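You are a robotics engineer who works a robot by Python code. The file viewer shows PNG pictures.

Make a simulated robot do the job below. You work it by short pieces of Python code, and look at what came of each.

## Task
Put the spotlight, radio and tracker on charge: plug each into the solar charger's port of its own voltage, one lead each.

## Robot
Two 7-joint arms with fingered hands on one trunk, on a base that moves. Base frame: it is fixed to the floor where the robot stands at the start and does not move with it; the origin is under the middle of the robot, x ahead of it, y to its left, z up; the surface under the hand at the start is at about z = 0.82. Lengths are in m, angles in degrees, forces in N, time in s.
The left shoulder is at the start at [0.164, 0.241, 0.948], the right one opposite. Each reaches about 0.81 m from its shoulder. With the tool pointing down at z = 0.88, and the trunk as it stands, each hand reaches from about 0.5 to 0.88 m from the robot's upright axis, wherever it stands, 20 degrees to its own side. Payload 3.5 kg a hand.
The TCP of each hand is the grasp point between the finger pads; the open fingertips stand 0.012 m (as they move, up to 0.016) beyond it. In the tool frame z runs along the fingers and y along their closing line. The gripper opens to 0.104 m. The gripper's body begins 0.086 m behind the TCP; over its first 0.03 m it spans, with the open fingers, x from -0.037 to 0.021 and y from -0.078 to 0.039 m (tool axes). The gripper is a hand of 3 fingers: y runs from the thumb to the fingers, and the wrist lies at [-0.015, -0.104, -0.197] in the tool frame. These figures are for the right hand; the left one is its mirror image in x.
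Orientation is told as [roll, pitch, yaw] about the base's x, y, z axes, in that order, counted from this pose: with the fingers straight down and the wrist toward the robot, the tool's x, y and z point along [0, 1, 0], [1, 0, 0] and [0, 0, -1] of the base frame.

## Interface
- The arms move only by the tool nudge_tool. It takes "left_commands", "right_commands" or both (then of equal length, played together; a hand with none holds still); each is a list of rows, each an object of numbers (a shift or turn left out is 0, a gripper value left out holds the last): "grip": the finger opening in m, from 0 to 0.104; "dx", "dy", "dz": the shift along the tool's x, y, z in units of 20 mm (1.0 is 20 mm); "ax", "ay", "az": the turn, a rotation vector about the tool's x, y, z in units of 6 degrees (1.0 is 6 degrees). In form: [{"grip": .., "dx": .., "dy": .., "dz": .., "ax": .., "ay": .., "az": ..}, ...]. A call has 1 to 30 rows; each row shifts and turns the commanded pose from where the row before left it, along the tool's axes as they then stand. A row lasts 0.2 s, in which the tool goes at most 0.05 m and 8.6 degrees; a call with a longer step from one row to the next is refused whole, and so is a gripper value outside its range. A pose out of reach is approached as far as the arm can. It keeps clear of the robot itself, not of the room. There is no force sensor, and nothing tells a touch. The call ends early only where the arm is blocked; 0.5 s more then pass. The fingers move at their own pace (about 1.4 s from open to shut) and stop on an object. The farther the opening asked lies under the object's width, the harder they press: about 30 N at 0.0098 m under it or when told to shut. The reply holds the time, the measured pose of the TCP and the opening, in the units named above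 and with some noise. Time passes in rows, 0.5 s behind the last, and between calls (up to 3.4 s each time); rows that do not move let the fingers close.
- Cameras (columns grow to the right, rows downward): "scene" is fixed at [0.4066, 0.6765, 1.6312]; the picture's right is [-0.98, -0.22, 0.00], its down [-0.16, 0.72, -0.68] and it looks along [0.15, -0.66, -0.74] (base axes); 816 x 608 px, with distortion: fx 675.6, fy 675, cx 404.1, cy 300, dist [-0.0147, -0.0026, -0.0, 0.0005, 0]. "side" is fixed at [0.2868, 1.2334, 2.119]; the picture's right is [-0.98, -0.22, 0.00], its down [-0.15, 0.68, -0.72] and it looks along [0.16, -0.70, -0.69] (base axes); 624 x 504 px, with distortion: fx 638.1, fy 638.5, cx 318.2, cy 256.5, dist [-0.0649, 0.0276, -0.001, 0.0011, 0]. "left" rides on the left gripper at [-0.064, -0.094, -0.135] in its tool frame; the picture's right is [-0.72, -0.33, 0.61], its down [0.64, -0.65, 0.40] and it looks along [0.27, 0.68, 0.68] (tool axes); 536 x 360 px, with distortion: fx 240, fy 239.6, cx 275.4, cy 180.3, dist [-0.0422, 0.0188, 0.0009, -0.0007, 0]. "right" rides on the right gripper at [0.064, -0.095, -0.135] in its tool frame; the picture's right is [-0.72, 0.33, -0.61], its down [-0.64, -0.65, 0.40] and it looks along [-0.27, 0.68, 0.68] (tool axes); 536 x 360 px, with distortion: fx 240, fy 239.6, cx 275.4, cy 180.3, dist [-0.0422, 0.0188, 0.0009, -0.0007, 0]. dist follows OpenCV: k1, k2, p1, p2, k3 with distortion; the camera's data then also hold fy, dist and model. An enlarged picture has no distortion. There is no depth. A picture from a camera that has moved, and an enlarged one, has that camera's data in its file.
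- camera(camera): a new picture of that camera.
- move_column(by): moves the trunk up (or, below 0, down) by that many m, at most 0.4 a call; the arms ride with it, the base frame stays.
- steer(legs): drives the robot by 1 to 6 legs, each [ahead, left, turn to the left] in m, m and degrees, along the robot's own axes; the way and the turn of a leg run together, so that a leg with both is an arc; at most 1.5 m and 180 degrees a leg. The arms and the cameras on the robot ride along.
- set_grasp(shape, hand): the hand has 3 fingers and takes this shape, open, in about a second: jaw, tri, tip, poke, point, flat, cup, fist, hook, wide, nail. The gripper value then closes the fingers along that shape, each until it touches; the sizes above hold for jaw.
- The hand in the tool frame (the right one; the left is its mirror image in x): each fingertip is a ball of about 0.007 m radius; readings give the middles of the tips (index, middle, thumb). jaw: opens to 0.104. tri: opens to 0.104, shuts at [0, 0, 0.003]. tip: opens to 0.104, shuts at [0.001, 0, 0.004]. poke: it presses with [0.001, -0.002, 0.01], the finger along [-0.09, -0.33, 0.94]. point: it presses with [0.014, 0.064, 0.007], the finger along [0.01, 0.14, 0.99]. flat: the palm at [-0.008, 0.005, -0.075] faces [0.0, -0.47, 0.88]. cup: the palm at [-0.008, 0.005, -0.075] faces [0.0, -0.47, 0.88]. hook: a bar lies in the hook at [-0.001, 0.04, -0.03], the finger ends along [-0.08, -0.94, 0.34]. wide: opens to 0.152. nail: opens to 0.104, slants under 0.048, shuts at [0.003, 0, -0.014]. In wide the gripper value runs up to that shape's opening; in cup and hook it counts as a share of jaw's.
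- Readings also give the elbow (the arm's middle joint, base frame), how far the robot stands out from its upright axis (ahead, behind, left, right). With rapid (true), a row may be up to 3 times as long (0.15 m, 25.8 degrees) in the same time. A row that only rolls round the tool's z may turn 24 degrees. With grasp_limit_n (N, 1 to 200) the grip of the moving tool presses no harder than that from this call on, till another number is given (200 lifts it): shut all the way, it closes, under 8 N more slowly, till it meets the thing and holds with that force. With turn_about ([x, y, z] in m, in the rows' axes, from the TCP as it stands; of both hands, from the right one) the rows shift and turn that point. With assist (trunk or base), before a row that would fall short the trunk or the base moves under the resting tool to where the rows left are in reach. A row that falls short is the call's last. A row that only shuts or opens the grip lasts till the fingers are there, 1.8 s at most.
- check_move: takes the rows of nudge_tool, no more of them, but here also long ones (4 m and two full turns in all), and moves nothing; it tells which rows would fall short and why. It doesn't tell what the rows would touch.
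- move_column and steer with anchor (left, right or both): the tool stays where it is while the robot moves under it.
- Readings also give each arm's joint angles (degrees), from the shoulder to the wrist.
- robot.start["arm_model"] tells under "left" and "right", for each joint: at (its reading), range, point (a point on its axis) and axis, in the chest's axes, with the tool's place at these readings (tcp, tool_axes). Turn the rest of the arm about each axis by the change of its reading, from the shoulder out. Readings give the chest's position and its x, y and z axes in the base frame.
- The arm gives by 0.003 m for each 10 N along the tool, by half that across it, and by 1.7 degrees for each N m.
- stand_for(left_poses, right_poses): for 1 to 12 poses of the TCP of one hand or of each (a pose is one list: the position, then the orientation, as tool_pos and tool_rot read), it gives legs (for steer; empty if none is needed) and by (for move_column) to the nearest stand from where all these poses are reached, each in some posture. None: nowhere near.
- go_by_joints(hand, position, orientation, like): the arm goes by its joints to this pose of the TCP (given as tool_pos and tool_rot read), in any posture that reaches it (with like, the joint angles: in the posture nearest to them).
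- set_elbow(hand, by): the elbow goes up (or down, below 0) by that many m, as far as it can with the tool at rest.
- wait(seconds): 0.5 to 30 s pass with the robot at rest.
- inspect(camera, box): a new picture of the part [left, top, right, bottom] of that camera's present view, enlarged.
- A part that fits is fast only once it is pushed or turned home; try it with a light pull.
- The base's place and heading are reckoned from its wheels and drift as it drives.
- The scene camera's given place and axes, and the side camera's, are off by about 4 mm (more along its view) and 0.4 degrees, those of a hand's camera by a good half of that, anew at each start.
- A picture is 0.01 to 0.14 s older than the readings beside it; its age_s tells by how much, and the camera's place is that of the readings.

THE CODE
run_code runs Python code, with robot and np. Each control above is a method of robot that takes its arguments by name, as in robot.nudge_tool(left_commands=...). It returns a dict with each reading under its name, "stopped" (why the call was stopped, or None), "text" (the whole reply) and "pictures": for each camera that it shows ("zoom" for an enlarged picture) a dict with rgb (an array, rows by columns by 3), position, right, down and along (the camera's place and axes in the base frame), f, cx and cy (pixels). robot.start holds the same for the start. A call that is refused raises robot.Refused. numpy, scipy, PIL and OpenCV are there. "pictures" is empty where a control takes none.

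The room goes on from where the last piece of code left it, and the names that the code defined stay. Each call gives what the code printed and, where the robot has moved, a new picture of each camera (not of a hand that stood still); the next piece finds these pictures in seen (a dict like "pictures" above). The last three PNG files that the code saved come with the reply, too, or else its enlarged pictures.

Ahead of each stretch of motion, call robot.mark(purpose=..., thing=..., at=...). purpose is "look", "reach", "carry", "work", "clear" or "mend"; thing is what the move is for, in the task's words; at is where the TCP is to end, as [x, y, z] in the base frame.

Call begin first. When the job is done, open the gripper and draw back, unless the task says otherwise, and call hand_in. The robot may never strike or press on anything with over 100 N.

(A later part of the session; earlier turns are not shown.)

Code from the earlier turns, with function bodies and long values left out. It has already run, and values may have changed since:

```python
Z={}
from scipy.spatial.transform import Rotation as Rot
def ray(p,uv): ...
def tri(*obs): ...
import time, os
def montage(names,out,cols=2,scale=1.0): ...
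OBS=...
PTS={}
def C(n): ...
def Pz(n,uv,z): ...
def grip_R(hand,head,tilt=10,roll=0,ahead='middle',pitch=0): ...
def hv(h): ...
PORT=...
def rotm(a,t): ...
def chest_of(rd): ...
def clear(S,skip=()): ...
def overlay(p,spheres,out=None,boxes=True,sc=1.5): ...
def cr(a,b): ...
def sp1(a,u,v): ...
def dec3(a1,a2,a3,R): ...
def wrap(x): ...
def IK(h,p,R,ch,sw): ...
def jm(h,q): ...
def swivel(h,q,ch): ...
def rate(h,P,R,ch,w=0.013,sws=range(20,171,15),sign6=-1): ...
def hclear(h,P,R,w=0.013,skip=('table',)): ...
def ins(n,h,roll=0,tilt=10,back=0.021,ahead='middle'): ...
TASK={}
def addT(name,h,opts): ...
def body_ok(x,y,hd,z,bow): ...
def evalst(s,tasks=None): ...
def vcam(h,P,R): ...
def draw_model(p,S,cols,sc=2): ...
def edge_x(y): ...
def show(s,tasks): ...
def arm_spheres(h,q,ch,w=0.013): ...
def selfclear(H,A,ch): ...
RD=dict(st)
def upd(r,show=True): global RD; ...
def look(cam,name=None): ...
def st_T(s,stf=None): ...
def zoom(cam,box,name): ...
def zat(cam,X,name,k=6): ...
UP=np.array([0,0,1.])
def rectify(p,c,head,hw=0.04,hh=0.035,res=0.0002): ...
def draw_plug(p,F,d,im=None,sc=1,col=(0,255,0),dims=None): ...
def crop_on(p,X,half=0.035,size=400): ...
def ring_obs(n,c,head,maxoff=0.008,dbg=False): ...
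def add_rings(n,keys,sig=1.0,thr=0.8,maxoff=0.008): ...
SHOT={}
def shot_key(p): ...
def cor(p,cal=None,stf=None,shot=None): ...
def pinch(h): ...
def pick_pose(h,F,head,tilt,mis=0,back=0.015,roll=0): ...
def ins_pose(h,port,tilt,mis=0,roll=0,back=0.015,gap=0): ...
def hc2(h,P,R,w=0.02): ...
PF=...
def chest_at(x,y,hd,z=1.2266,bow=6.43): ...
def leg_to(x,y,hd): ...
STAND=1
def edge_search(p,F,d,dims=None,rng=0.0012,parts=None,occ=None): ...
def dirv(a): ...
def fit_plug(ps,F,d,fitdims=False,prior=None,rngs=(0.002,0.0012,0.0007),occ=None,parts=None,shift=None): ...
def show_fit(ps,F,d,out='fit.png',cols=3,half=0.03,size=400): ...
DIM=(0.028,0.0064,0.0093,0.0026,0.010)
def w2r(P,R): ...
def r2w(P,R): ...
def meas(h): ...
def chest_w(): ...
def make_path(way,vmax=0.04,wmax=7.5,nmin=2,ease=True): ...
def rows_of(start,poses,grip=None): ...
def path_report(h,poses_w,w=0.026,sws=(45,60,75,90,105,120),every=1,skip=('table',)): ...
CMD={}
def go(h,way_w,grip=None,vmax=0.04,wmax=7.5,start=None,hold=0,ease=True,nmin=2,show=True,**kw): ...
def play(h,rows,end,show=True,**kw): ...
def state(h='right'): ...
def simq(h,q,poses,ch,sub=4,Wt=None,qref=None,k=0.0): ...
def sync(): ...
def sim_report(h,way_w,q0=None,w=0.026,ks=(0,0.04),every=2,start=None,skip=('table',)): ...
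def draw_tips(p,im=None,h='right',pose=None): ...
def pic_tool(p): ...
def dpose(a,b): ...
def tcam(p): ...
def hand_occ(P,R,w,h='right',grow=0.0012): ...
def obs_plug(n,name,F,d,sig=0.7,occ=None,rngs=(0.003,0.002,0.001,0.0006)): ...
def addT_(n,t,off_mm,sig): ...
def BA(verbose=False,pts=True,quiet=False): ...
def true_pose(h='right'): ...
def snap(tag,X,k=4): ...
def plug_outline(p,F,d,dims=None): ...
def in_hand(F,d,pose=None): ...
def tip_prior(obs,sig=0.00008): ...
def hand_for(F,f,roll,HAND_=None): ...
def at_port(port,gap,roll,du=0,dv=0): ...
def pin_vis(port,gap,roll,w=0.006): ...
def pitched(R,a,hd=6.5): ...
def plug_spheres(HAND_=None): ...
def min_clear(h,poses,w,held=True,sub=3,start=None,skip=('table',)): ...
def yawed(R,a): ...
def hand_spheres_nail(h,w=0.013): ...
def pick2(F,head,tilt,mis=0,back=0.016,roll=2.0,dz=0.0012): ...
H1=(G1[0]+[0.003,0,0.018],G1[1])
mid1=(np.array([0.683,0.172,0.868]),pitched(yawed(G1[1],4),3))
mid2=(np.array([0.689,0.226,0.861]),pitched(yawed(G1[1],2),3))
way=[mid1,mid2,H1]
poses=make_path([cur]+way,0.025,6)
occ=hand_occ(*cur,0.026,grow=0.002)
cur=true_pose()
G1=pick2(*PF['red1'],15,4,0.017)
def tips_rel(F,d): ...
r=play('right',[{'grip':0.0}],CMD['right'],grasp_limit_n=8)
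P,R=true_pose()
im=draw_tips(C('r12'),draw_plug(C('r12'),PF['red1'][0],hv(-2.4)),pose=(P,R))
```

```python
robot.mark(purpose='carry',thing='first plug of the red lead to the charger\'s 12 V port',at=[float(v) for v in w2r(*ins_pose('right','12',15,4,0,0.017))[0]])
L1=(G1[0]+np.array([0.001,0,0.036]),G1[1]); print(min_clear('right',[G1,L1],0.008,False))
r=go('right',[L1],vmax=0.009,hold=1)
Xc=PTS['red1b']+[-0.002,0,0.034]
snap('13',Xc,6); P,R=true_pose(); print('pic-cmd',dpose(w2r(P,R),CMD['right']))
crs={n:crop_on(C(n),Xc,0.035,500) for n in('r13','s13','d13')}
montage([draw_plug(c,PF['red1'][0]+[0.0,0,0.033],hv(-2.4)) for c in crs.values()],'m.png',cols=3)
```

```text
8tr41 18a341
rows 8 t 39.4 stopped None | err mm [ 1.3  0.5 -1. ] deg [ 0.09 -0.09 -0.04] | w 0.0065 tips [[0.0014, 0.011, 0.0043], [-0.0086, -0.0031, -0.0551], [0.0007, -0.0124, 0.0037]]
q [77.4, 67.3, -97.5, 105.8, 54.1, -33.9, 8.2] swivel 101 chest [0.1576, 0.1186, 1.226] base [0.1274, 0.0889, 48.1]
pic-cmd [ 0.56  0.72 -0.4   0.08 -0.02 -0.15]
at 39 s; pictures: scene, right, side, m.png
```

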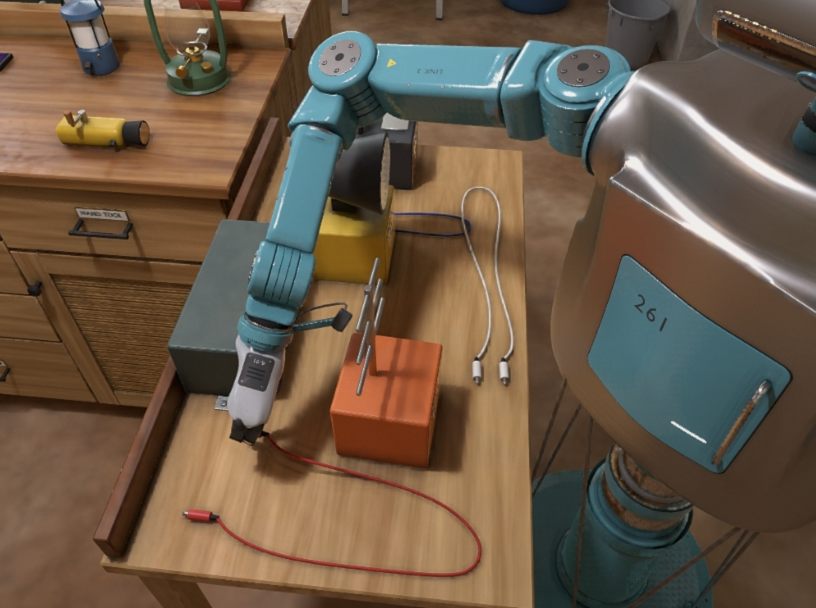

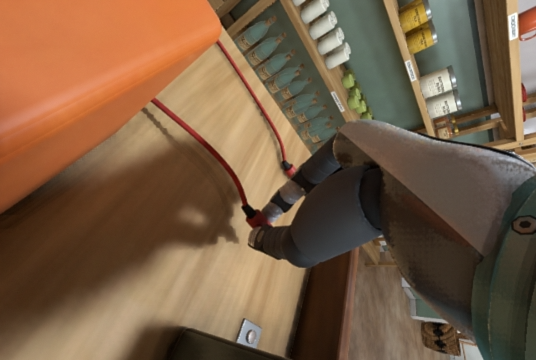

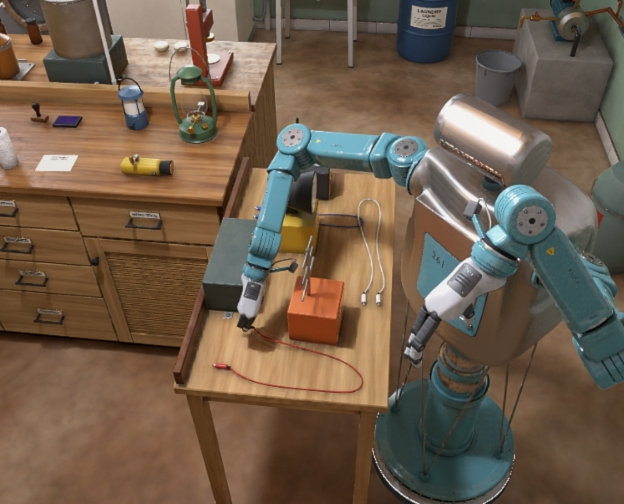

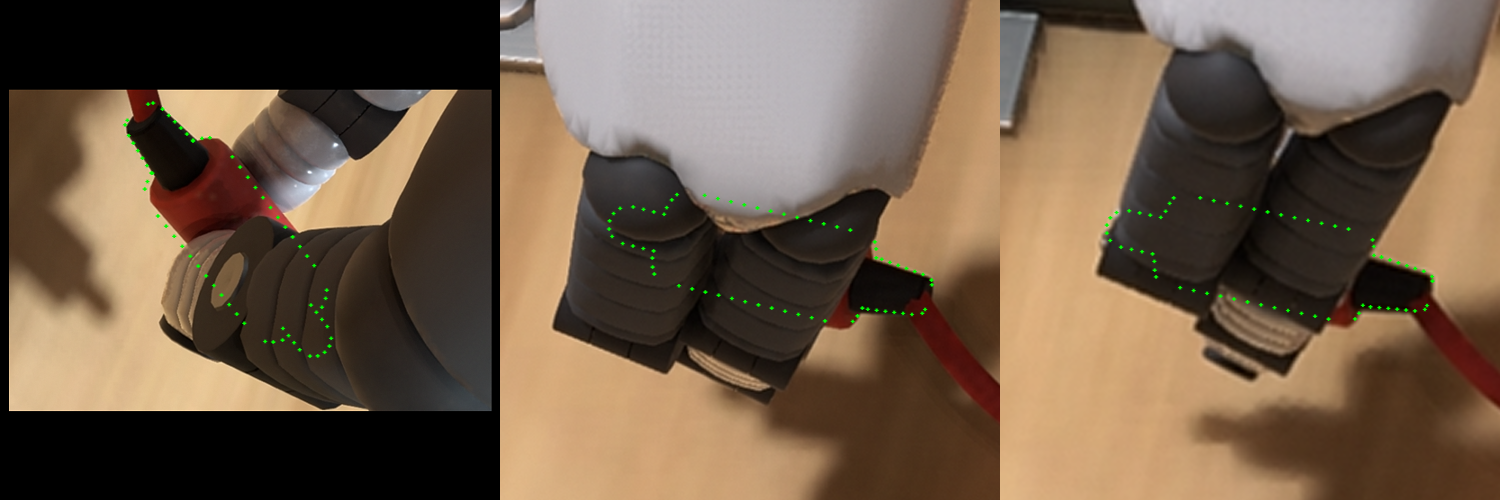

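```python
def fit_held(tag,F0,d0,tips=(),shift=0.0003,rngs=(0.0018,0.001,0.0006),grow=(0.0012,-0.001),names=None,extra=None):
    P,R=true_pose(); w=max(np.linalg.norm(np.array(RD['right_fingertips'][0])-RD['right_fingertips'][2])-0.015,0.004)
    o1=hand_occ(P,R,w,grow=grow[0]); o2=hand_occ(P,R,w,grow=grow[1]); occ=lambda o,X: o1(o,X) if np.linalg.norm(o-X)<0.4 else o2(o,X)
    ps=[C(n) for n in(names or['r'+tag,'s'+tag,'d'+tag])]; tp=tip_prior(list(tips)) if tips else (lambda F,d:np.zeros(1))
    pr=(lambda F,d:np.r_[tp(F,d),extra(F,d)]) if extra else tp
    F,d,_,qs=fit_plug(ps,F0,d0,occ=occ,shift=shift,rngs=rngs,prior=pr); show_fit(qs,F,d,half=0.03,size=500)
    return F,d,in_hand(F,d)
F,d,HAND=fit_held('13',PF['red1'][0]+[0.0,0.001,0.033],hv(-1))
for roll in(-15,-10,-5,0): print(roll,hc2('right',*at_port('12',0,roll),0.008),hc2('right',*at_port('12',0.014,roll),0.008),pin_vis('12',0.014,roll))
I0=at_port('12',0.015,-8); cur=true_pose()
mid1=(np.array([0.682,0.205,0.869]),pitched(at_port('12',0.015,-4)[1],2))
way=[mid1,I0]; poses=make_path([cur]+way,0.02,5); print(I0[0],min_clear('right',poses,0.008,start=cur))
q=sim_report('right',way,w=0.008,every=2,start=cur)
```

```text
F [0.7144 0.26   0.8583] sd [0.28 0.35 0.51] head 0.5 pitch -0.4 sd [0.2 0.3] n [32, 18, 28]  [-0.3 -0.3 -0.1 -0.1 -0.1 -0.2]
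in hand: F [-13.8  -0.1  11.6] d [-0.9639 -0.016   0.2659] tilt 15.4 mis 0.9
  tip along -16.8 off [-1.  10.8 -2.8]
  tip along -15.9 off [ -0.8 -12.6  -3.7]
-15 5ch15 19ch15 ['oooooO', 'oooooO']
-10 5ch15 19ch15 ['oooooO', 'oooooO']
-5 5ch15 19ch15 ['oooxxO', 'oooooO']
0 5ch15 19ch15 ['oxxxxO', 'oooooO']
[0.6812 0.1453 0.8685] 18a341 17a341 16a341 16ch22 9ch44 1ch44 2ch44 4ch44 5ch44
1 [0.6869 0.2314 0.8681] hand 16 a341  | sw104 c53head s253 j34(4) | sw104 c54a1 s253 j34(4)
3 [0.6813 0.1701 0.8689] hand 17 ch14  | sw111 c31head s251 j30(4) | sw112 c31head s251 j30(4)
5 [0.6812 0.1453 0.8685] hand 20 ch15  | sw114 c17head s254 j28(4) | sw114 c17head s254 j28(4)
at 39 s; pictures: fit.png
```

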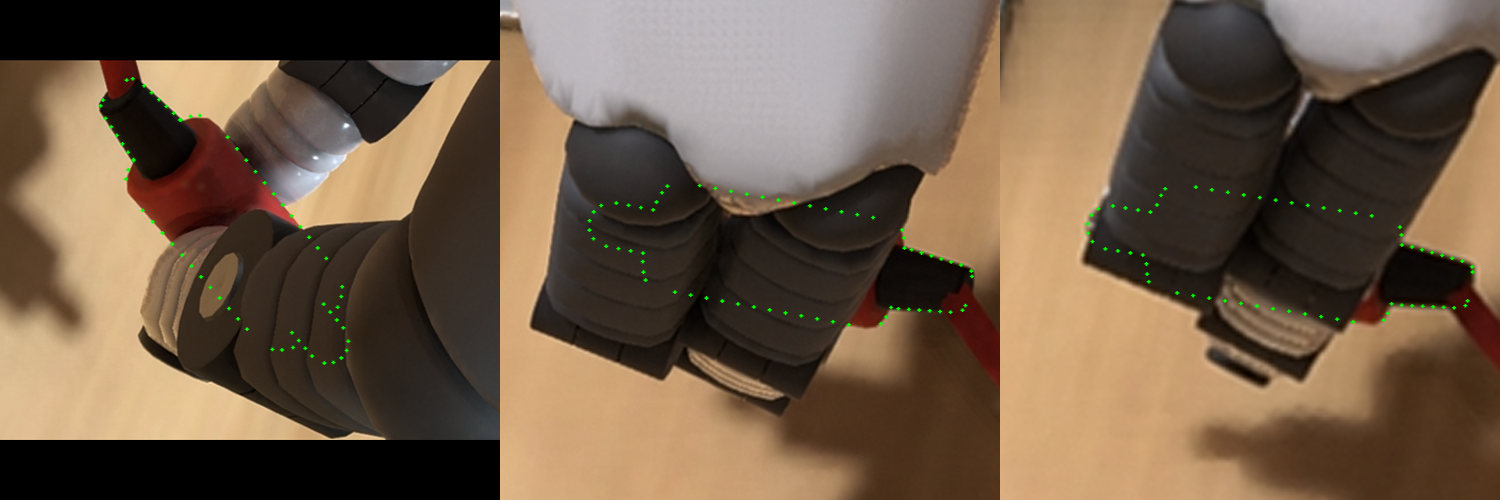

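```python
I0=at_port('12',0.016,-7)
mid1=(np.array([0.6775,0.203,0.869]),pitched(at_port('12',0.016,-4)[1],3))
way=[mid1,I0]; poses=make_path([cur]+way,0.02,5); print(min_clear('right',poses,0.008,start=cur))
r=go('right',way,start=w2r(*cur),vmax=0.02,wmax=5,hold=1); state()
Xc=PORT['12'][0]-0.022*hv(6.5)
snap('14',Xc,6); zat('right',PTS['p24']+[0,0,0.008],'r14a',3); P,R=true_pose(); print('pic-cmd',dpose(w2r(P,R),CMD['right']))
print(ring_obs('r14a',PTS['p24'],6.5), ring_obs('s14',PTS['p12'],6.5))
montage([draw_plug(crop_on(C(n),Xc,0.035,500),P+R@HAND[0],R@HAND[1]) for n in('r14','s14','d14')],'m.png',cols=3)
```

```text
18a341 16a341 14a341 14a341 11ch44 5ch44 6ch44 6ch44 6ch44
rows 10 t 41.7 stopped None | err mm [-0.8 -2.3 -0.1] deg [-0.53  0.18  0.35] | w 0.0066 tips [[0.0014, 0.011, 0.0043], [-0.0086, -0.0031, -0.0551], [0.0007, -0.0124, 0.0037]]
q [72.7, 91.1, -103.4, 115.8, 78.3, -11.1, -28.2] swivel 114 chest [0.1577, 0.1186, 1.226] base [0.1274, 0.0889, 48.1]
clear hand (0.0212, 'ch', 15) arm (0.0192, 'head', 14)
pic-cmd [ 0.13 -2.32 -0.69 -0.48  0.34  0.3 ]
((np.float64(236.7134795496258), np.float64(269.52068698474204)), 0.9509316086769104, (np.float64(0.15), np.float64(-0.04))) ((np.float64(317.14218451645684), np.float64(293.886216613867)), 0.9694398045539856, (np.float64(0.18), np.float64(-0.09)))
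at 42 s; pictures: scene, right, side, m.png
```

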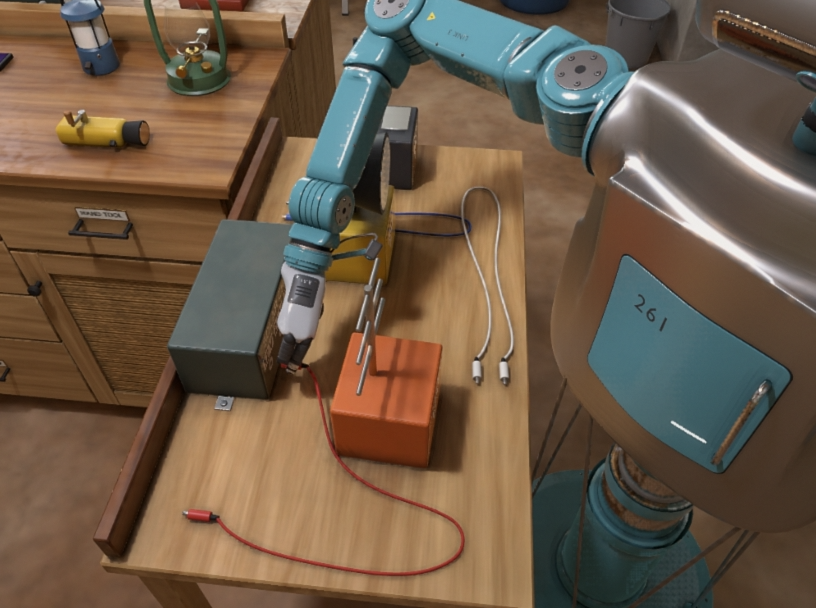

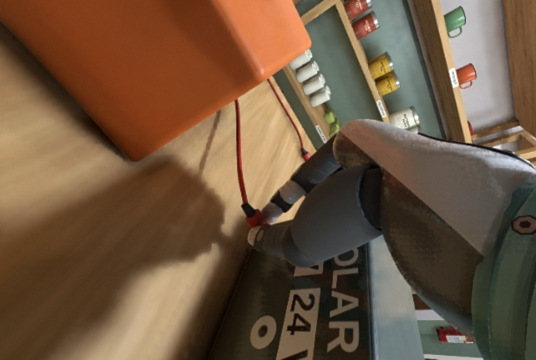

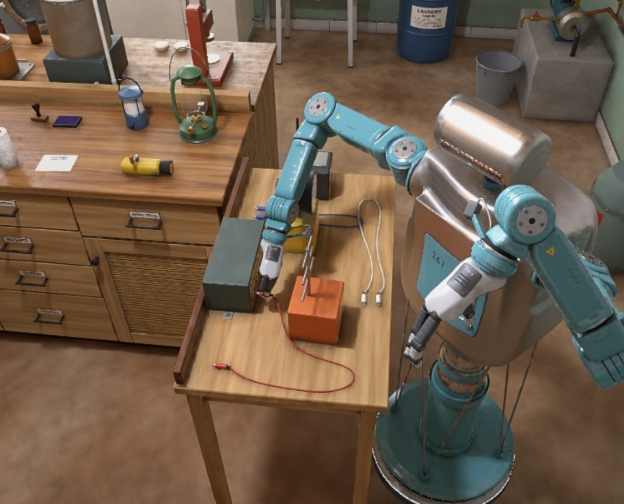

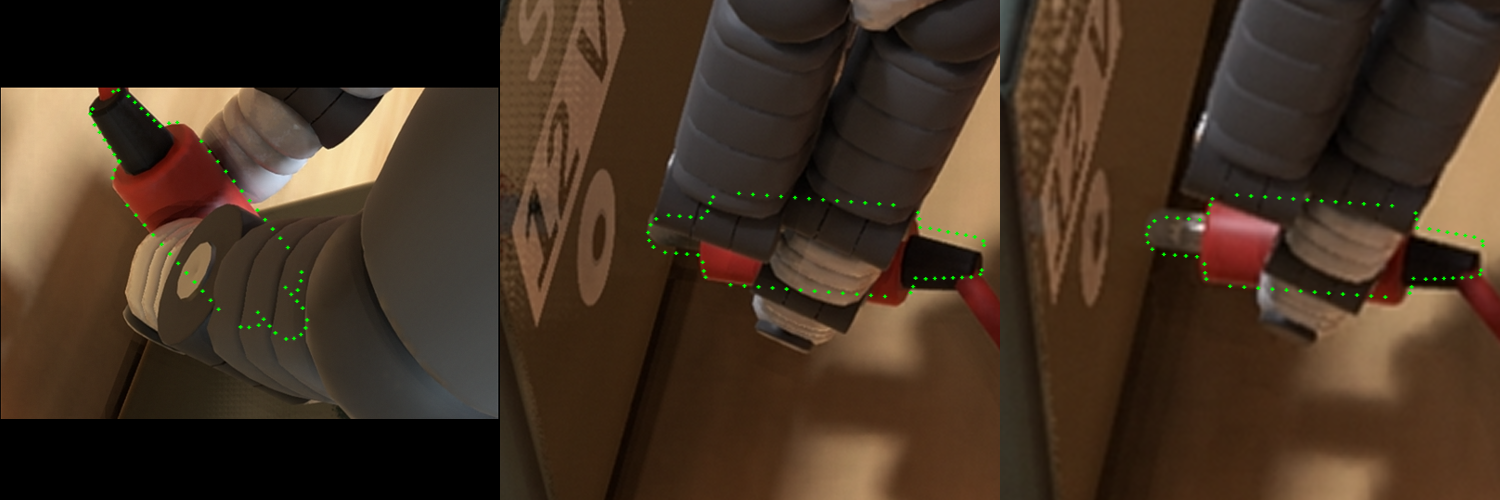

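```python
add_rings('r14a',['p24'],0.7); add_rings('s14',['p12'],0.7); BA(quiet=True)
P,R=true_pose()
F,d,HAND2=fit_held('14',P+R@HAND[0],R@HAND[1],grow=(0.0012,-0.002))
def port_rel(port,F,d):
    c,hd=PORT[port]; f=hv(hd); l=hv(hd+90); X=F+d*DIM[2]
    print('tip: gap %.1f left %.1f up %.1f | front: gap %.1f left %.1f up %.1f | yaw %.1f pitch %.1f'%((c-X)@f*1000,(X-c)@l*1000,(X-c)[2]*1000,(c-F)@f*1000,(F-c)@l*1000,(F-c)[2]*1000,np.degrees(np.arctan2(d@l,d@f)),np.degrees(np.arcsin(d[2]))))
port_rel('12',F,d)
```

```text
r14a p24 [236.7 269.5] 0.95 (np.float64(0.15), np.float64(-0.04))
s14 p12 [317.1 293.9] 0.97 (np.float64(0.18), np.float64(-0.09))
stand 1 [-0.38  9.01 -0.26 -0.01  0.01  0.94] sd [1.14 1.11 0.61 0.05 0.05 0.14]
shot right [0.599 0.015 0.97 ] [-0.01  0.07  0.04 -0.   -0.    0.  ]
cost 19.6 dof 145
('wh1tip', 'd_ant', array([-0.07,  0.82]))
('bolt', 'd_ch', array([-0.27,  0.64]))
('wh1tip', 's_white', array([-0.19, -0.61]))
F [0.6968 0.1453 0.8605] sd [0.21 0.25 0.29] head 3.3 pitch 1.3 sd [0.2 0.2] n [32, 35, 45]  [ 0.1  0.  -0.  -0.1  0.2 -0. ]
in hand: F [-14.2  -0.8  11.5] d [-0.9705 -0.0737  0.2297] tilt 13.3 mis 4.2
  tip along -17.6 off [-1.5 10.5 -3.1]
  tip along -15.4 off [ -0.  -12.8  -4.3]
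tip: gap 6.6 left -3.5 up -0.4 | front: gap 15.9 left -2.9 up -0.6 | yaw -3.2 pitch 1.3
at 42 s; pictures: fit.png
```

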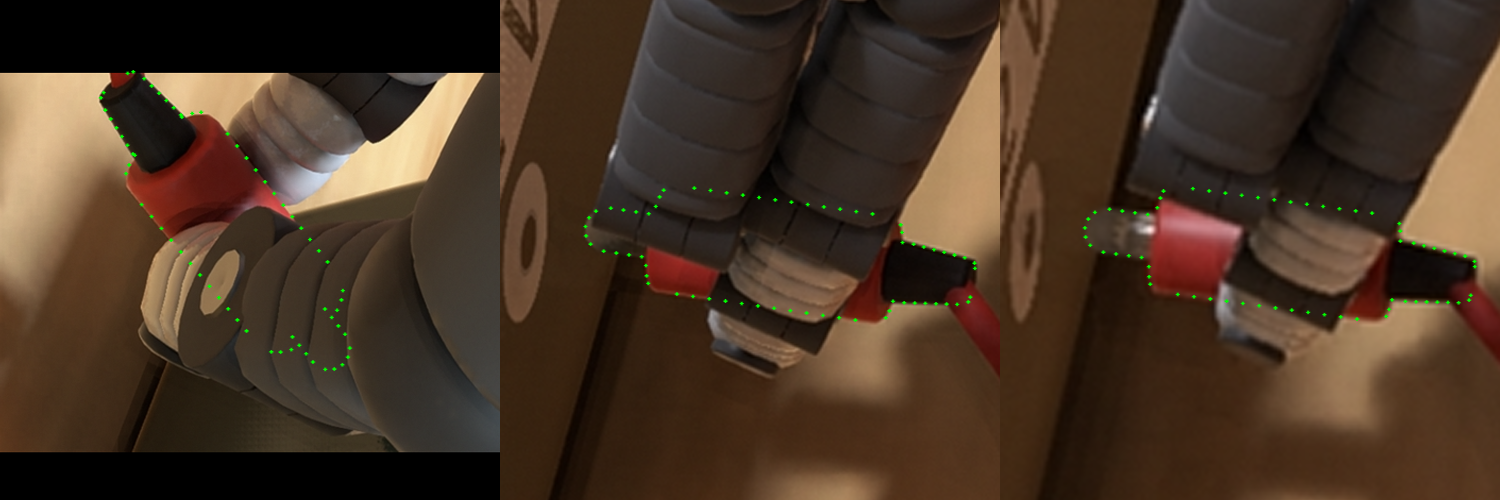

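```python
HAND=HAND2
robot.mark(purpose='work',thing='push the red plug into the charger\'s 12 V port',at=[float(v) for v in w2r(*at_port('12',0,-7))[0]])
I1=at_port('12',0.0125,-7); cur=w2r(*true_pose()); stt=((cur[0]+CMD['right'][0])/2,Rot.from_matrix([cur[1],CMD['right'][1]]).mean().as_matrix())
r=go('right',[I1],start=stt,vmax=0.004,wmax=2,nmin=3,hold=1)
def check_port(tag,port,gap,ringkey,ringpt=None,tips=(),sring=True):
    global HAND
    Xc=PORT[port][0]-(gap+0.008)*hv(PORT[port][1]); snap(tag,Xc,6)
    if ringkey: zat('right',PTS[ringkey]+[0,0,0.008],'r'+tag+'a',3); add_rings('r'+tag+'a',[ringkey],0.7,maxoff=0.004)
    P,R=true_pose(); print('pic-cmd',dpose(w2r(P,R),CMD['right']))
    if ringkey: local_shot('r'+tag+'a',ringkey)
    P,R=true_pose()
    F,d,H_=fit_held(tag,P+R@HAND[0],R@HAND[1],grow=(0.0012,-0.002)); port_rel(port,F,d); return F,d,H_
def local_shot(n,key):
    """shifts this shot sideways so that the ring lands where the map has it"""
    o=[o for o in OBS[key] if o[0]==n]
    if not o: return
    sk=shot_key(Z[n]); SHOT[sk]=np.zeros(6); p=C(n); o0,dd=ray(p,o[0][1]); v=PTS[key]-o0; e=v-dd*(v@dd); SHOT[sk]=np.r_[st_T(STAND)[0].T@e,0,0,0]; print('shot shift',np.round(e*1000,2))
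F,d,H_=check_port('15','12',0.0125,'p24')
```

```text
rows 6 t 43.3 stopped None | err mm [ 0.4 -1.6  0.4] deg [ 0.43 -0.08  0.07] | w 0.0064 tips [[0.001, 0.0095, 0.0048], [-0.0086, -0.0031, -0.0551], [0.0007, -0.0124, 0.0037]]
q [72.9, 90.3, -102.7, 112.4, 106.5, -12.8, -57.4] swivel 114 chest [0.1577, 0.1186, 1.226] base [0.1274, 0.0889, 48.1]
r15a p24 [233.8 270.9] 0.94 (np.float64(-0.74), np.float64(-1.12))
pic-cmd [-0.87 -0.21 -0.68  0.41 -0.18  0.1 ]
shot shift [ 0.71 -0.33  0.49]
F [0.7004 0.1485 0.8599] sd [0.24 0.3  0.36] head 5.4 pitch 2.9 sd [0.2 0.2] n [27, 39, 51]  [ 0.2  0.2  0.2 -0.   0.1 -0. ]
in hand: F [-14.6  -0.8  12.7] d [-0.9794 -0.0879  0.182 ] tilt 10.5 mis 5.0
  tip along -17.6 off [-1.7  8.7 -4.7]
  tip along -15.6 off [  0.  -13.   -6.2]
tip: gap 2.7 left -0.4 up -0.7 | front: gap 12.0 left -0.2 up -1.2 | yaw -1.1 pitch 2.9
at 44 s; pictures: scene, right, side, fit.png
```

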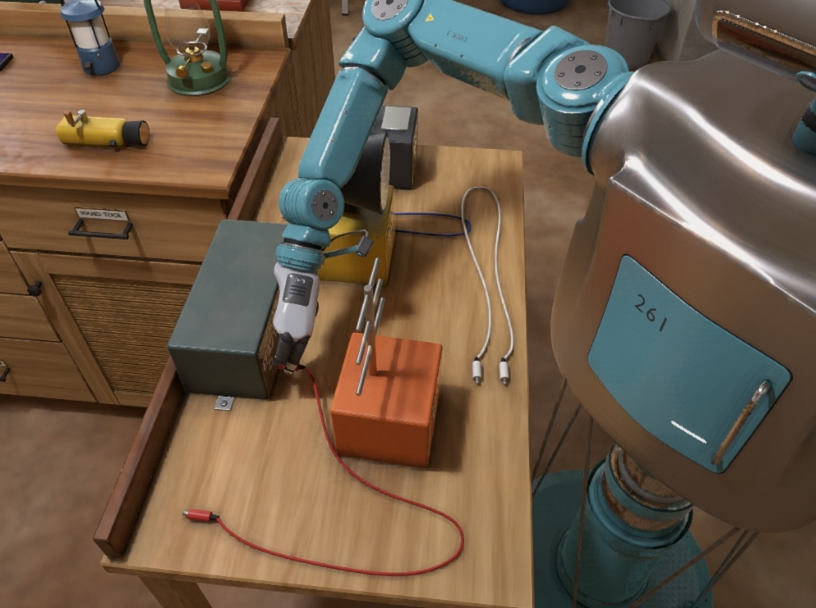

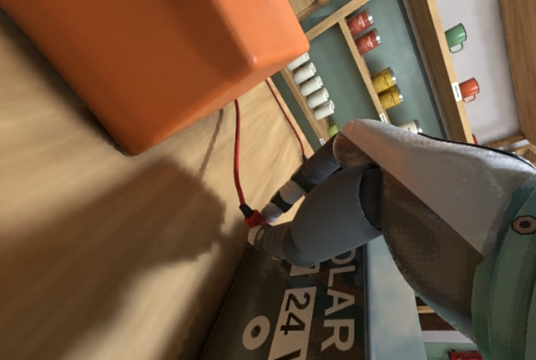

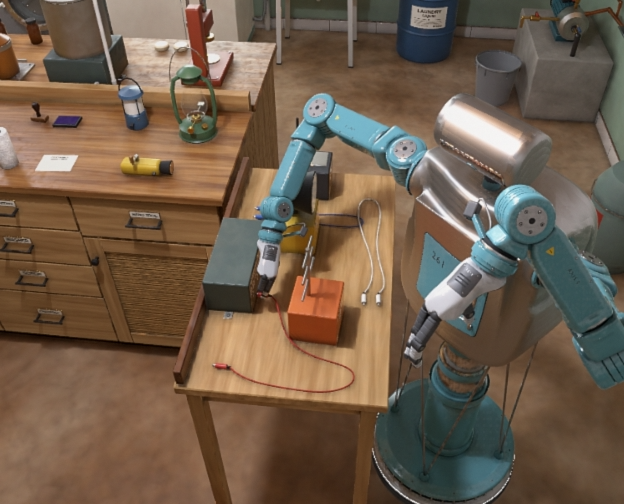

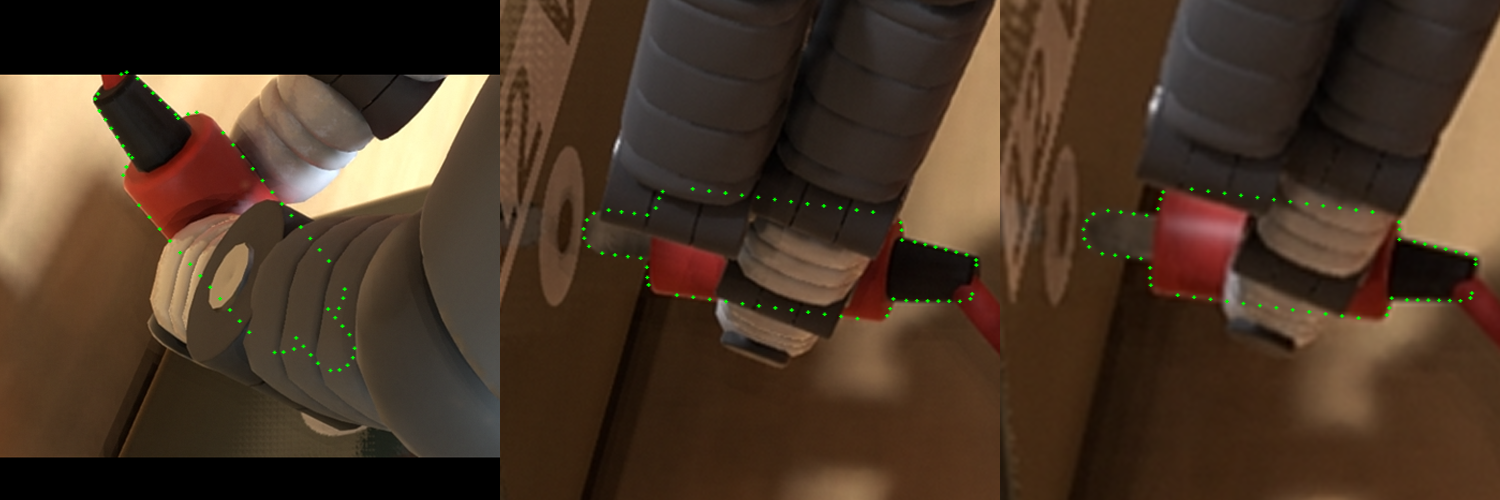

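```python
f=hv(6.5); l=hv(96.5); Q=st_T(STAND)[0].T; P0,R0_=CMD['right']
offs=[0.0030*f+0.0004*l+0.0011*UP,0.0070*f+0.0004*l+0.0014*UP,0.0110*f+0.0004*l+0.0014*UP,0.0145*f+0.0004*l+0.0014*UP]
poses=[(P0+Q@o,R0_) for o in offs]
r=play('right',rows_of((P0,R0_),poses),poses[-1])
HAND=H_; F,d,H_=check_port('16','12',0.0,'p24')
```

```text
rows 4 t 45.5 stopped None | err mm [ 2.   0.6 -0.2] deg [ 0.43 -0.08  0.07] | w 0.0003 tips [[0.0022, 0.0052, 0.0034], [-0.0088, -0.0036, -0.0473], [0.0003, -0.0072, 0.0032]]
q [73.3, 89.2, -101.7, 109.2, 114.0, -14.7, -64.4] swivel 113 chest [0.1577, 0.1186, 1.226] base [0.1274, 0.0889, 48.1]
r16a p24 [238.3 232.9] 0.95 (np.float64(-0.71), np.float64(-0.24))
pic-cmd [ 0.65  0.56 -0.27  0.36 -0.19  0.06]
shot shift [ 0.32 -0.53 -0.05]
F [0.7174 0.1486 0.8584] sd [0.28 0.36 0.41] head 0.3 pitch -5.6 sd [0.5 0.6] n [3, 20, 26]  [-0.  -0.1  0.1 -1.5 -1.3  0.1]
in hand: F [-15.   -3.8  15.2] d [-0.9309 -0.1932  0.3101] tilt 18.4 mis 11.1
  tip along -21.5 off [-2.7  4.9 -5.2]
  tip along -17.4 off [-0.8 -6.7 -6.7]
tip: gap -14.1 left -3.1 up -3.5 | front: gap -4.9 left -2.1 up -2.6 | yaw -6.2 pitch -5.6
at 46 s; pictures: scene, right, side, fit.png
```

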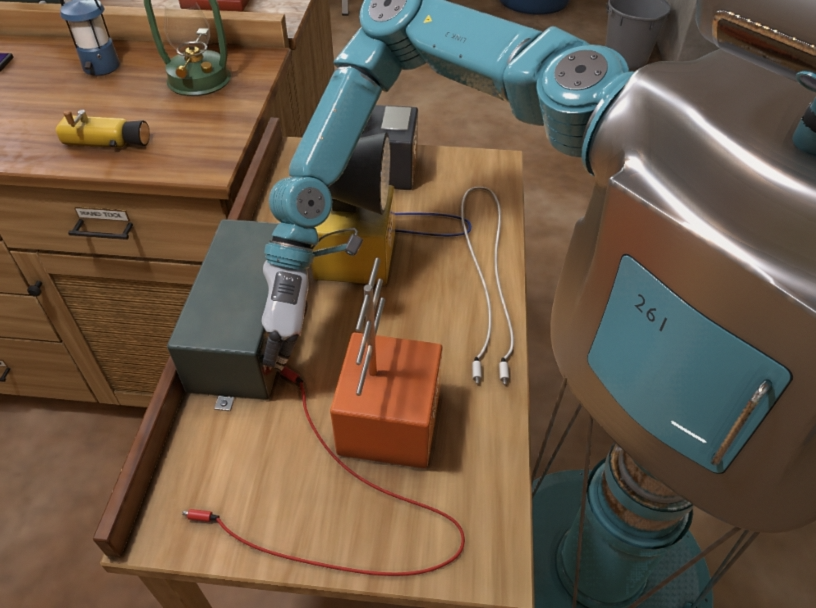

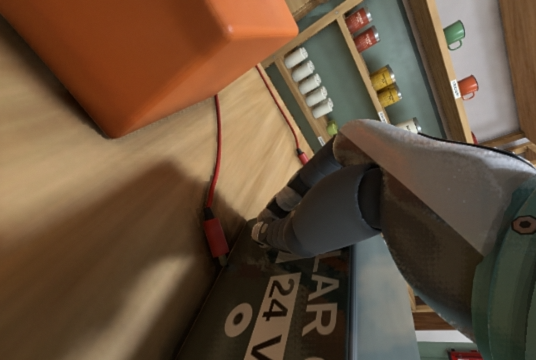

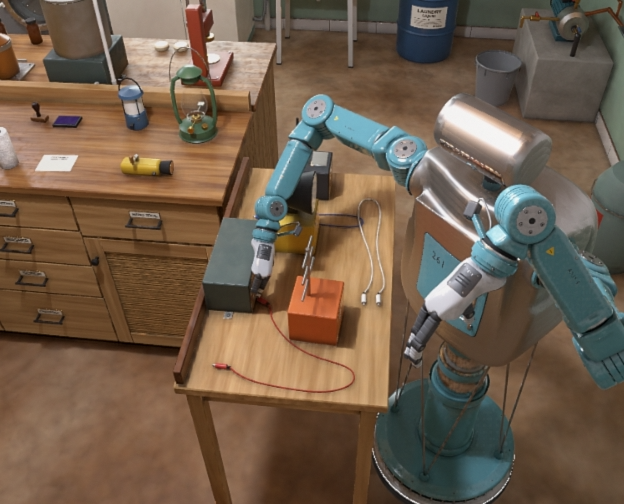

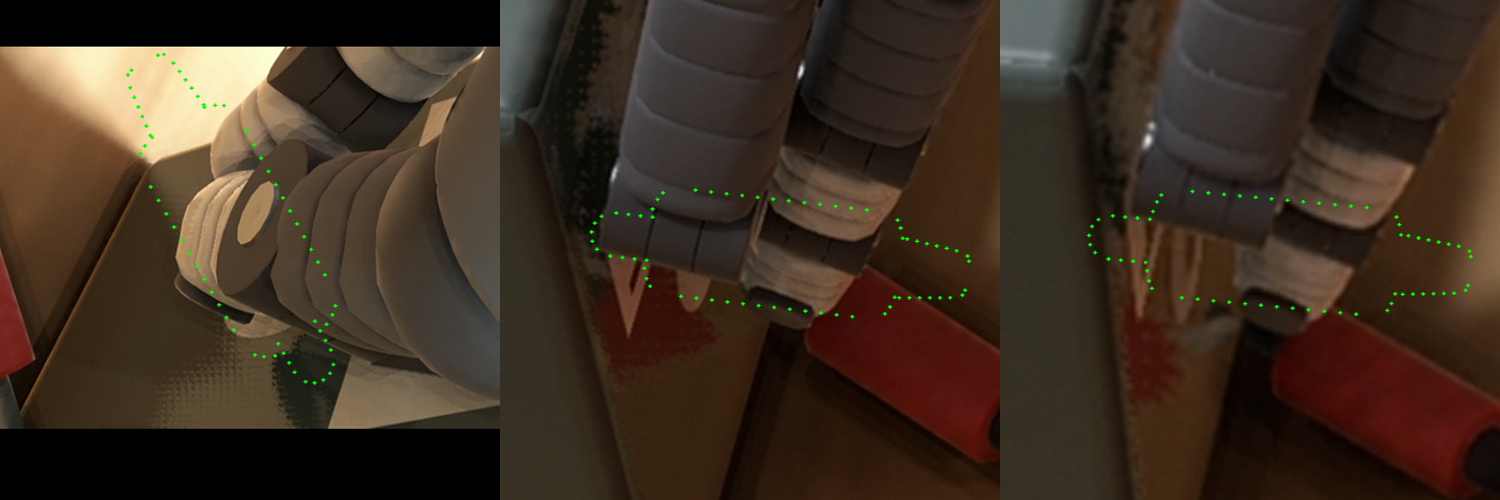

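```python
OBS['p24']=[o for o in OBS['p24']]
for c in('scene','side','right'): look(c,c+'17')
X=Pz('scene17',(289,374),0.8257); print(X)
zat('scene',X,'s17'); zat('side',X,'d17'); zat('right',X,'r17',4)
a,_=tri((C('right17'),(222,262)),(C('scene17'),(276,365))); b,_=tri((C('right17'),(208,209)),(C('scene17'),(302,381))); print(a,b)
d=(a-b)/np.linalg.norm(a-b); d[2]=0; d/=np.linalg.norm(d)
occ=hand_occ(*true_pose(),0.0,grow=0.001)
F1,d1,_,qs=fit_plug([C('r17'),C('s17'),C('d17')],b+0.0379*d,d,shift=0.0005,rngs=(0.003,0.002,0.001,0.0006),occ=occ)
show_fit(qs,F1,d1,half=0.035,size=500); port_rel('12',F1,d1); print(RD['time_s'])
```

```text
[0.6934 0.1392 0.8257]
[0.7133 0.1297 0.8265] [0.6709 0.1479 0.8272]
F [0.7048 0.1332 0.8264] sd [0.37 0.36 0.54] head -23.8 pitch 0.0 sd [0.1 0.1] n [65, 42, 51]  [ 0.3  0.   0.3 -0.7  0.4 -0.7]
tip: gap 1.3 left -20.6 up -34.7 | front: gap 9.3 left -15.9 up -34.7 | yaw -30.3 pitch 0.0
45.5
at 46 s; pictures: fit.png
```

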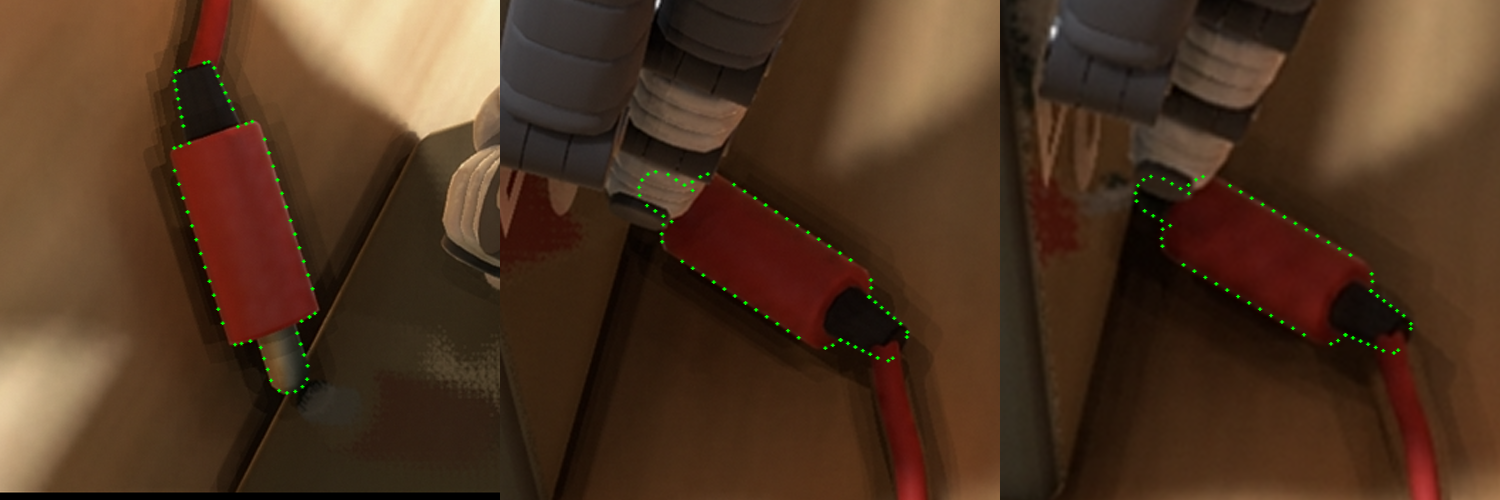

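```python
hand_spheres=hand_spheres_nail; PIN=np.array([0.003,0,-0.014]); PF['red1']=(F1,-23.8)
PF['bl1']=(PTS['bl1tip']-0.0067*hv(9),9); PF['bl2']=(PTS['bl2tip']-0.0067*hv(9),9); PF['wh1']=(PTS['wh1tip']-0.0067*hv(100.9),100.9)
def npick(h,n,ahead='index',mis=0,tilt=0,back=0.021):
    F,head=PF[n]; R=grip_R(h,head+mis,tilt,0,ahead); G=np.array(F)-back*hv(head); G[2]=0.8195+0.0105; return G-R@pinch(h),R
def nins(h,port,roll=0,ahead='index',tilt=0,back=0.021,gap=0):
    P,hd=PORT[port]; f=hv(hd); R=grip_R(h,hd,tilt,0,ahead); y=R[:,1]; sg=np.sign(cr(f,UP)@y)
    R=rotm(f,np.radians(roll)*sg)@R
    return P-(back+gap)*f-R@(pinch(h)+[0,0,0.006]),R
def hc2(h,P,R,w=0.02):
    H=hand_spheres(h,w); Wc=np.array([[-0.015*(1 if h=='right' else -1),-0.104,-0.197,0.05]]); H=np.r_[H,Wc]; H[41,3]=0.017; H=np.c_[H[:,:3]@R.T+np.array(P),H[:,3]]
    c=clear(H,('table',)); return '%.0f%s%d'%(c[0]*1000,c[1],c[2])
for h in('left','right'):
  for ah in('index','middle'):
    print('==',h,ah)
    for n in('red1','red2','wh1','wh2','bl1','bl2'): print('  ',n,[(m,hc2(h,*npick(h,n,ah,m),0.024)) for m in((0,15,30) if n=='red1' else(-15,0,15))])
    for port in('12','5','9','spot','radio','tr'): print('  >',port,[(r,hc2(h,*nins(h,port,r,ah),0.010)) for r in(-30,-15,0,15,30,45,60,70)])
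```

```text
== left index
   red1 [(0, '-9ch5'), (15, '1ch9'), (30, '8ch9')]
   red2 [(-15, '54ch41'), (0, '64ch43'), (15, '63ch43')]
   wh1 [(-15, '12a341'), (0, '-3a343'), (15, '-16a343')]
   wh2 [(-15, '17tr41'), (0, '17tr41'), (15, '20a343')]
   bl1 [(-15, '5rant43'), (0, '26radio38'), (15, '35spot16')]
   bl2 [(-15, '8rant43'), (0, '18spot28'), (15, '15spot28')]
  > 12 [(-30, '-17ch41'), (-15, '3ch8'), (0, '2ch9'), (15, '4ch33'), (30, '8ch34'), (45, '9ch3'), (60, '9ch4'), (70, '8ch4')]
  > 5 [(-30, '-44head43'), (-15, '-65head43'), (0, '-26head43'), (15, '2ch9'), (30, '2ch9'), (45, '2ch9'), (60, '2ch9'), (70, '2ch9')]
  > 9 [(-30, '-26spot38'), (-15, '-52head39'), (0, '-56head40'), (15, '-24head39'), (30, '-9spot22'), (45, '-1spot22'), (60, '2ch9'), (70, '2ch9')]
  > spot [(-30, '-1radio43'), (-15, '3spot8'), (0, '3spot9'), (15, '-24head42'), (30, '-31head41'), (45, '-30head41'), (60, '-1head41'), (70, '4spot8')]
  > radio [(-30, '3radio8'), (-15, '3radio8'), (0, '2radio9'), (15, '2radio9'), (30, '2radio33'), (45, '4radio34'), (60, '5radio7'), (70, '4radio7')]
  > tr [(-30, '3tr8'), (-15, '3tr8'), (0, '2tr9'), (15, '2tr9'), (30, '2tr9'), (45, '3tr34'), (60, '4tr7'), (70, '4tr8')]
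== left middle
   red1 [(0, '-20ch38'), (15, '-19ch38'), (30, '-14ch38')]
   red2 [(-15, '64rail24'), (0, '64rail16'), (15, '56rail15')]
   wh1 [(-15, '23tr28'), (0, '21tr19'), (15, '21tr15')]
   wh2 [(-15, '58tr19'), (0, '57tr15'), (15, '52tr5')]
   bl1 [(-15, '5head41'), (0, '-13head41'), (15, '-6head41')]
   bl2 [(-15, '8head41'), (0, '-14head41'), (15, '-24head41')]
  > 12 [(-30, '-6ch18'), (-15, '-6ch18'), (0, '-6ch18'), (15, '-9ch28'), (30, '-16ch28'), (45, '-17ch29'), (60, '-19ch30'), (70, '-20ch31')]
  > 5 [(-30, '-25ch38'), (-15, '-6ch18'), (0, '-6ch18'), (15, '-9ch28'), (30, '-16ch28'), (45, '-17ch29'), (60, '-22head43'), (70, '-29head43')]
  > 9 [(-30, '-25ch38'), (-15, '-19spot6'), (0, '-20spot7'), (15, '-21spot8'), (30, '-22spot9'), (45, '-22spot9'), (60, '-50head42'), (70, '-55head41')]
  > spot [(-30, '-9head28'), (-15, '-12head30'), (0, '-28head39'), (15, '-32head40'), (30, '-34head43'), (45, '-32head40'), (60, '-14head38'), (70, '-5spot17')]
  > radio [(-30, '-23head43'), (-15, '-7head43'), (0, '-6radio18'), (15, '-9radio28'), (30, '-16radio28'), (45, '-11radio29'), (60, '-5radio17'), (70, '-5radio17')]
  > tr [(-30, '-8tr30'), (-15, '-6tr18'), (0, '-6tr18'), (15, '-9tr28'), (30, '-16tr28'), (45, '-16tr29'), (60, '-5tr17'), (70, '-5tr17')]
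== right index
   red1 [(0, '-10ch38'), (15, '1ch37'), (30, '8ch33')]
   red2 [(-15, '71rail23'), (0, '75rail6'), (15, '64rail5')]
   wh1 [(-15, '35tr9'), (0, '26tr5'), (15, '17tr5')]
   wh2 [(-15, '60tr5'), (0, '52tr5'), (15, '49tr5')]
   bl1 [(-15, '17spot38'), (0, '-10head43'), (15, '-35head43')]
   bl2 [(-15, '16spot38'), (0, '-11head43'), (15, '-36head43')]
  > 12 [(-30, '3ch8'), (-15, '3ch8'), (0, '2ch9'), (15, '2ch9'), (30, '2ch9'), (45, '2ch33'), (60, '2ch9'), (70, '2ch33')]
  > 5 [(-30, '-17ch41'), (-15, '3ch8'), (0, '2ch9'), (15, '2ch9'), (30, '2ch9'), (45, '-8spot28'), (60, '-34head43'), (70, '-65head43')]
  > 9 [(-30, '-17ch41'), (-15, '-10spot2'), (0, '-20spot17'), (15, '-30spot17'), (30, '-31spot19'), (45, '-46head39'), (60, '-57head40'), (70, '-43head39')]
  > spot [(-30, '4spot8'), (-15, '3spot8'), (0, '3spot9'), (15, '-25head42'), (30, '-31head41'), (45, '-30head41'), (60, '-1head41'), (70, '4spot8')]
  > radio [(-30, '3radio8'), (-15, '3radio8'), (0, '2radio9'), (15, '2radio9'), (30, '2radio33'), (45, '4radio34'), (60, '5radio7'), (70, '4radio7')]
  > tr [(-30, '3tr8'), (-15, '3tr8'), (0, '2tr9'), (15, '2tr9'), (30, '2tr9'), (45, '3tr34'), (60, '4tr7'), (70, '4tr8')]
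== right middle
   red1 [(0, '-16ch28'), (15, '-14ch28'), (30, '-17ch38')]
   red2 [(-15, '53tr41'), (0, '63rail16'), (15, '55ch41')]
   wh1 [(-15, '-9a343'), (0, '-16a343'), (15, '-16tr38')]
   wh2 [(-15, '21tr38'), (0, '13tr39'), (15, '11tr39')]
   bl1 [(-15, '-9rant41'), (0, '20radio41'), (15, '33spot5')]
   bl2 [(-15, '14rant41'), (0, '18rant41'), (15, '28spot5')]
  > 12 [(-30, '-25ch38'), (-15, '-6ch18'), (0, '-6ch18'), (15, '-9ch28'), (30, '-3ch15'), (45, '-3ch15'), (60, '-3ch15'), (70, '-3ch15')]
  > 5 [(-30, '-27head43'), (-15, '-36head41'), (0, '-28head41'), (15, '-9ch28'), (30, '-16ch28'), (45, '-17ch29'), (60, '-19ch30'), (70, '-20ch31')]
  > 9 [(-30, '-18spot38'), (-15, '-21head40'), (0, '-50head42'), (15, '-40head41'), (30, '-16ch28'), (45, '-17ch29'), (60, '-19ch30'), (70, '-20ch31')]
  > spot [(-30, '-10head28'), (-15, '-12head30'), (0, '-28head39'), (15, '-33head40'), (30, '-34head43'), (45, '-32head40'), (60, '-14head38'), (70, '-5spot17')]
  > radio [(-30, '-8radio30'), (-15, '-6radio18'), (0, '-6radio18'), (15, '-9radio28'), (30, '-16radio28'), (45, '-11radio29'), (60, '-5radio17'), (70, '-5radio17')]
  > tr [(-30, '-8tr30'), (-15, '-6tr18'), (0, '-6tr18'), (15, '-9tr28'), (30, '-16tr28'), (45, '-16tr29'), (60, '-5tr17'), (70, '-5tr17')]
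at 46 s; pictures: none, as the robot has not moved
```

```python
def chest_at(x,y,hd,z=1.2266,bow=None):
    bow=max(0,6.43-(z-1.2266)*64.7); Rz=rotm(UP,np.radians(hd)); Ry=rotm(np.array([0,1.,0]),np.radians(bow))
    return np.array([x,y,z])+Rz@np.array([0.39*np.sin(np.radians(bow)),0,0]),Rz@Ry
TASK.clear()
for h in('left','right'):
    s=h[0].upper()
    addT('red1'+s,h,[npick(h,'red1',mis=22)]); addT('red2'+s,h,[npick(h,'red2')])
    addT('wh1'+s,h,[npick(h,'wh1',mis=-12 if s=='L' else 0)]); addT('wh2'+s,h,[npick(h,'wh2')])
    for n in('bl1','bl2'): addT(n+s,h,[npick(h,n,mis=0 if s=='L' else -15)])
    for port,rolls in[('12',(20,45)),('5',(20,40) if s=='L' else(10,30)),('spot',(-10,68)),('radio',(10,40)),('tr',(10,40))]+([('9',(62,))] if s=='L' else[]):
        addT('>'+port+s,h,[nins(h,port,r) for r in rolls])
def evalst(s,tasks=None,sws=range(25,146,20)):
    ch=chest_at(*s); out={}
    for n in tasks or TASK:
        h,opts=TASK[n]; best=None
        for i,(P,R) in enumerate(opts):
            for r in rate(h,P,R,ch,sws=sws):
                if not 25<r[4][3]<136 or r[4][1]>110: continue
                sc=min(r[0],0.03)+min(r[3],25)*0.001
                if best is None or sc>best[0]: best=(sc,i,r)
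        out[n]=best
    return out
t=time.time(); RES={}
for z in(1.2266,1.33):
  for y in(-0.28,-0.18,-0.08,0.02,0.1):
    for hd in(-45,-20,5,30,50):
        s=(round(edge_x(y)-0.215,3),y,hd,z,0); RES[s]=evalst(s)
        print(z,y,hd,' '.join(n for n,v in RES[s].items() if v and v[2][0]>0.008 and v[2][3]>=8))
print(time.time()-t)
```

```text
1.2266 -0.28 -45 red1L >spotL >radioL >trL
1.2266 -0.28 -20 red1L wh1L wh2L bl2L >12L >5L >spotL >radioL >trL >radioR
1.2266 -0.28 5 red1L wh1L wh2L >12L >5L >spotL >radioL >trL >spotR >radioR
1.2266 -0.28 30 wh1L wh2L >spotL >trL >spotR >radioR
1.2266 -0.28 50 wh2L >trL wh1R wh2R >12R >5R >spotR >trR
1.2266 -0.18 -45 red1L red2L >5L >radioL >trL >9L
1.2266 -0.18 -20 red1L red2L wh2L >12L >5L >spotL >radioL >trL >spotR >radioR
1.2266 -0.18 5 wh2L >12L >5L >spotL >trL >9L >spotR >radioR
1.2266 -0.18 30 wh1L wh2L >spotL >trL wh1R >5R >spotR >radioR
1.2266 -0.18 50 wh2L >trL wh1R >12R >spotR >radioR >trR
1.2266 -0.08 -45 red2L >12L >5L >spotL >radioL >9L
1.2266 -0.08 -20 red2L wh2L >12L >5L >9L >spotR >radioR
1.2266 -0.08 5 wh2L >12L >5L >spotL >trL >9L wh1R >spotR >radioR
1.2266 -0.08 30 wh1L wh2L >spotL >trL wh1R >12R >spotR >radioR >trR
1.2266 -0.08 50 >trL bl1R >spotR >radioR >trR
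1.2266 0.02 -45 red2L >12L
1.2266 0.02 -20 red2L >12L >spotL >9L >spotR >radioR
1.2266 0.02 5 red2L wh2L >12L >5L >spotL >trL wh1R >12R >5R >spotR >radioR >trR
1.2266 0.02 30 >trL >12R >5R >spotR >radioR >trR
1.2266 0.02 50 >trL >spotR >radioR >trR
1.2266 0.1 -45 red2L >12L
1.2266 0.1 -20 red1L red2L >12L >5L >trL >9L wh1R >spotR >radioR >trR
1.2266 0.1 5 wh2L >12L >trL wh1R >12R >5R >spotR >radioR >trR
1.2266 0.1 30 >trL >12R >5R >spotR >radioR >trR
1.2266 0.1 50 >12R >5R >spotR >radioR >trR
1.33 -0.28 -45 red1L wh1L wh2L bl2L >5L >spotL >radioL >trL >9L
1.33 -0.28 -20 red1L wh1L wh2L >12L >5L >spotL >radioL >trL >9L >radioR
1.33 -0.28 5 wh1L wh2L >5L >spotL >trL >spotR >radioR
1.33 -0.28 30 wh2L >spotL >trL >spotR >radioR
1.33 -0.28 50 >trL wh1R wh2R >spotR >radioR
1.33 -0.18 -45 red1L red2L wh1L wh2L >12L >5L >spotL >radioL >trL >9L
1.33 -0.18 -20 red1L wh1L wh2L >12L >5L >spotL >radioL >trL >9L >radioR
1.33 -0.18 5 wh1L wh2L >12L >spotL >trL >spotR >radioR
1.33 -0.18 30 wh1L wh2L >spotL >trL wh1R wh2R >spotR >radioR
1.33 -0.18 50 >trL wh1R wh2R >12R >5R >spotR >radioR >trR
1.33 -0.08 -45 red1L red2L wh2L >12L >5L >spotL >trL >9L
1.33 -0.08 -20 red1L red2L wh2L >12L >5L >spotL >trL >9L >spotR >radioR
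1.33 -0.08 5 wh1L wh2L >spotL >trL wh1R >spotR >radioR
1.33 -0.08 30 wh2L >trL wh1R wh2R >5R >spotR >radioR >trR
1.33 -0.08 50 >trL wh1R wh2R >12R >5R >spotR >radioR >trR
1.33 0.02 -45 red2L wh2L >12L >5L >spotL >trL >9L
1.33 0.02 -20 red2L wh2L >12L >5L >spotL >trL >9L wh1R >radioR
1.33 0.02 5 wh1L wh2L >trL wh1R >spotR >radioR
1.33 0.02 30 >trL wh1R >12R >5R >spotR >radioR >trR
1.33 0.02 50 >trL >12R >5R >spotR >radioR >trR
1.33 0.1 -45 red2L wh1L wh2L >12L >spotL >trL >9L wh1R wh2R
1.33 0.1 -20 wh2L >12L >5L >spotL >trL wh1R wh2R
1.33 0.1 5 wh2L >trL wh1R >spotR >radioR >trR
1.33 0.1 30 >trL >12R >5R >spotR >radioR >trR
1.33 0.1 50 >12R >5R >spotR >radioR >trR
16.17887282371521
at 46 s; pictures: none, as the robot has not moved
```

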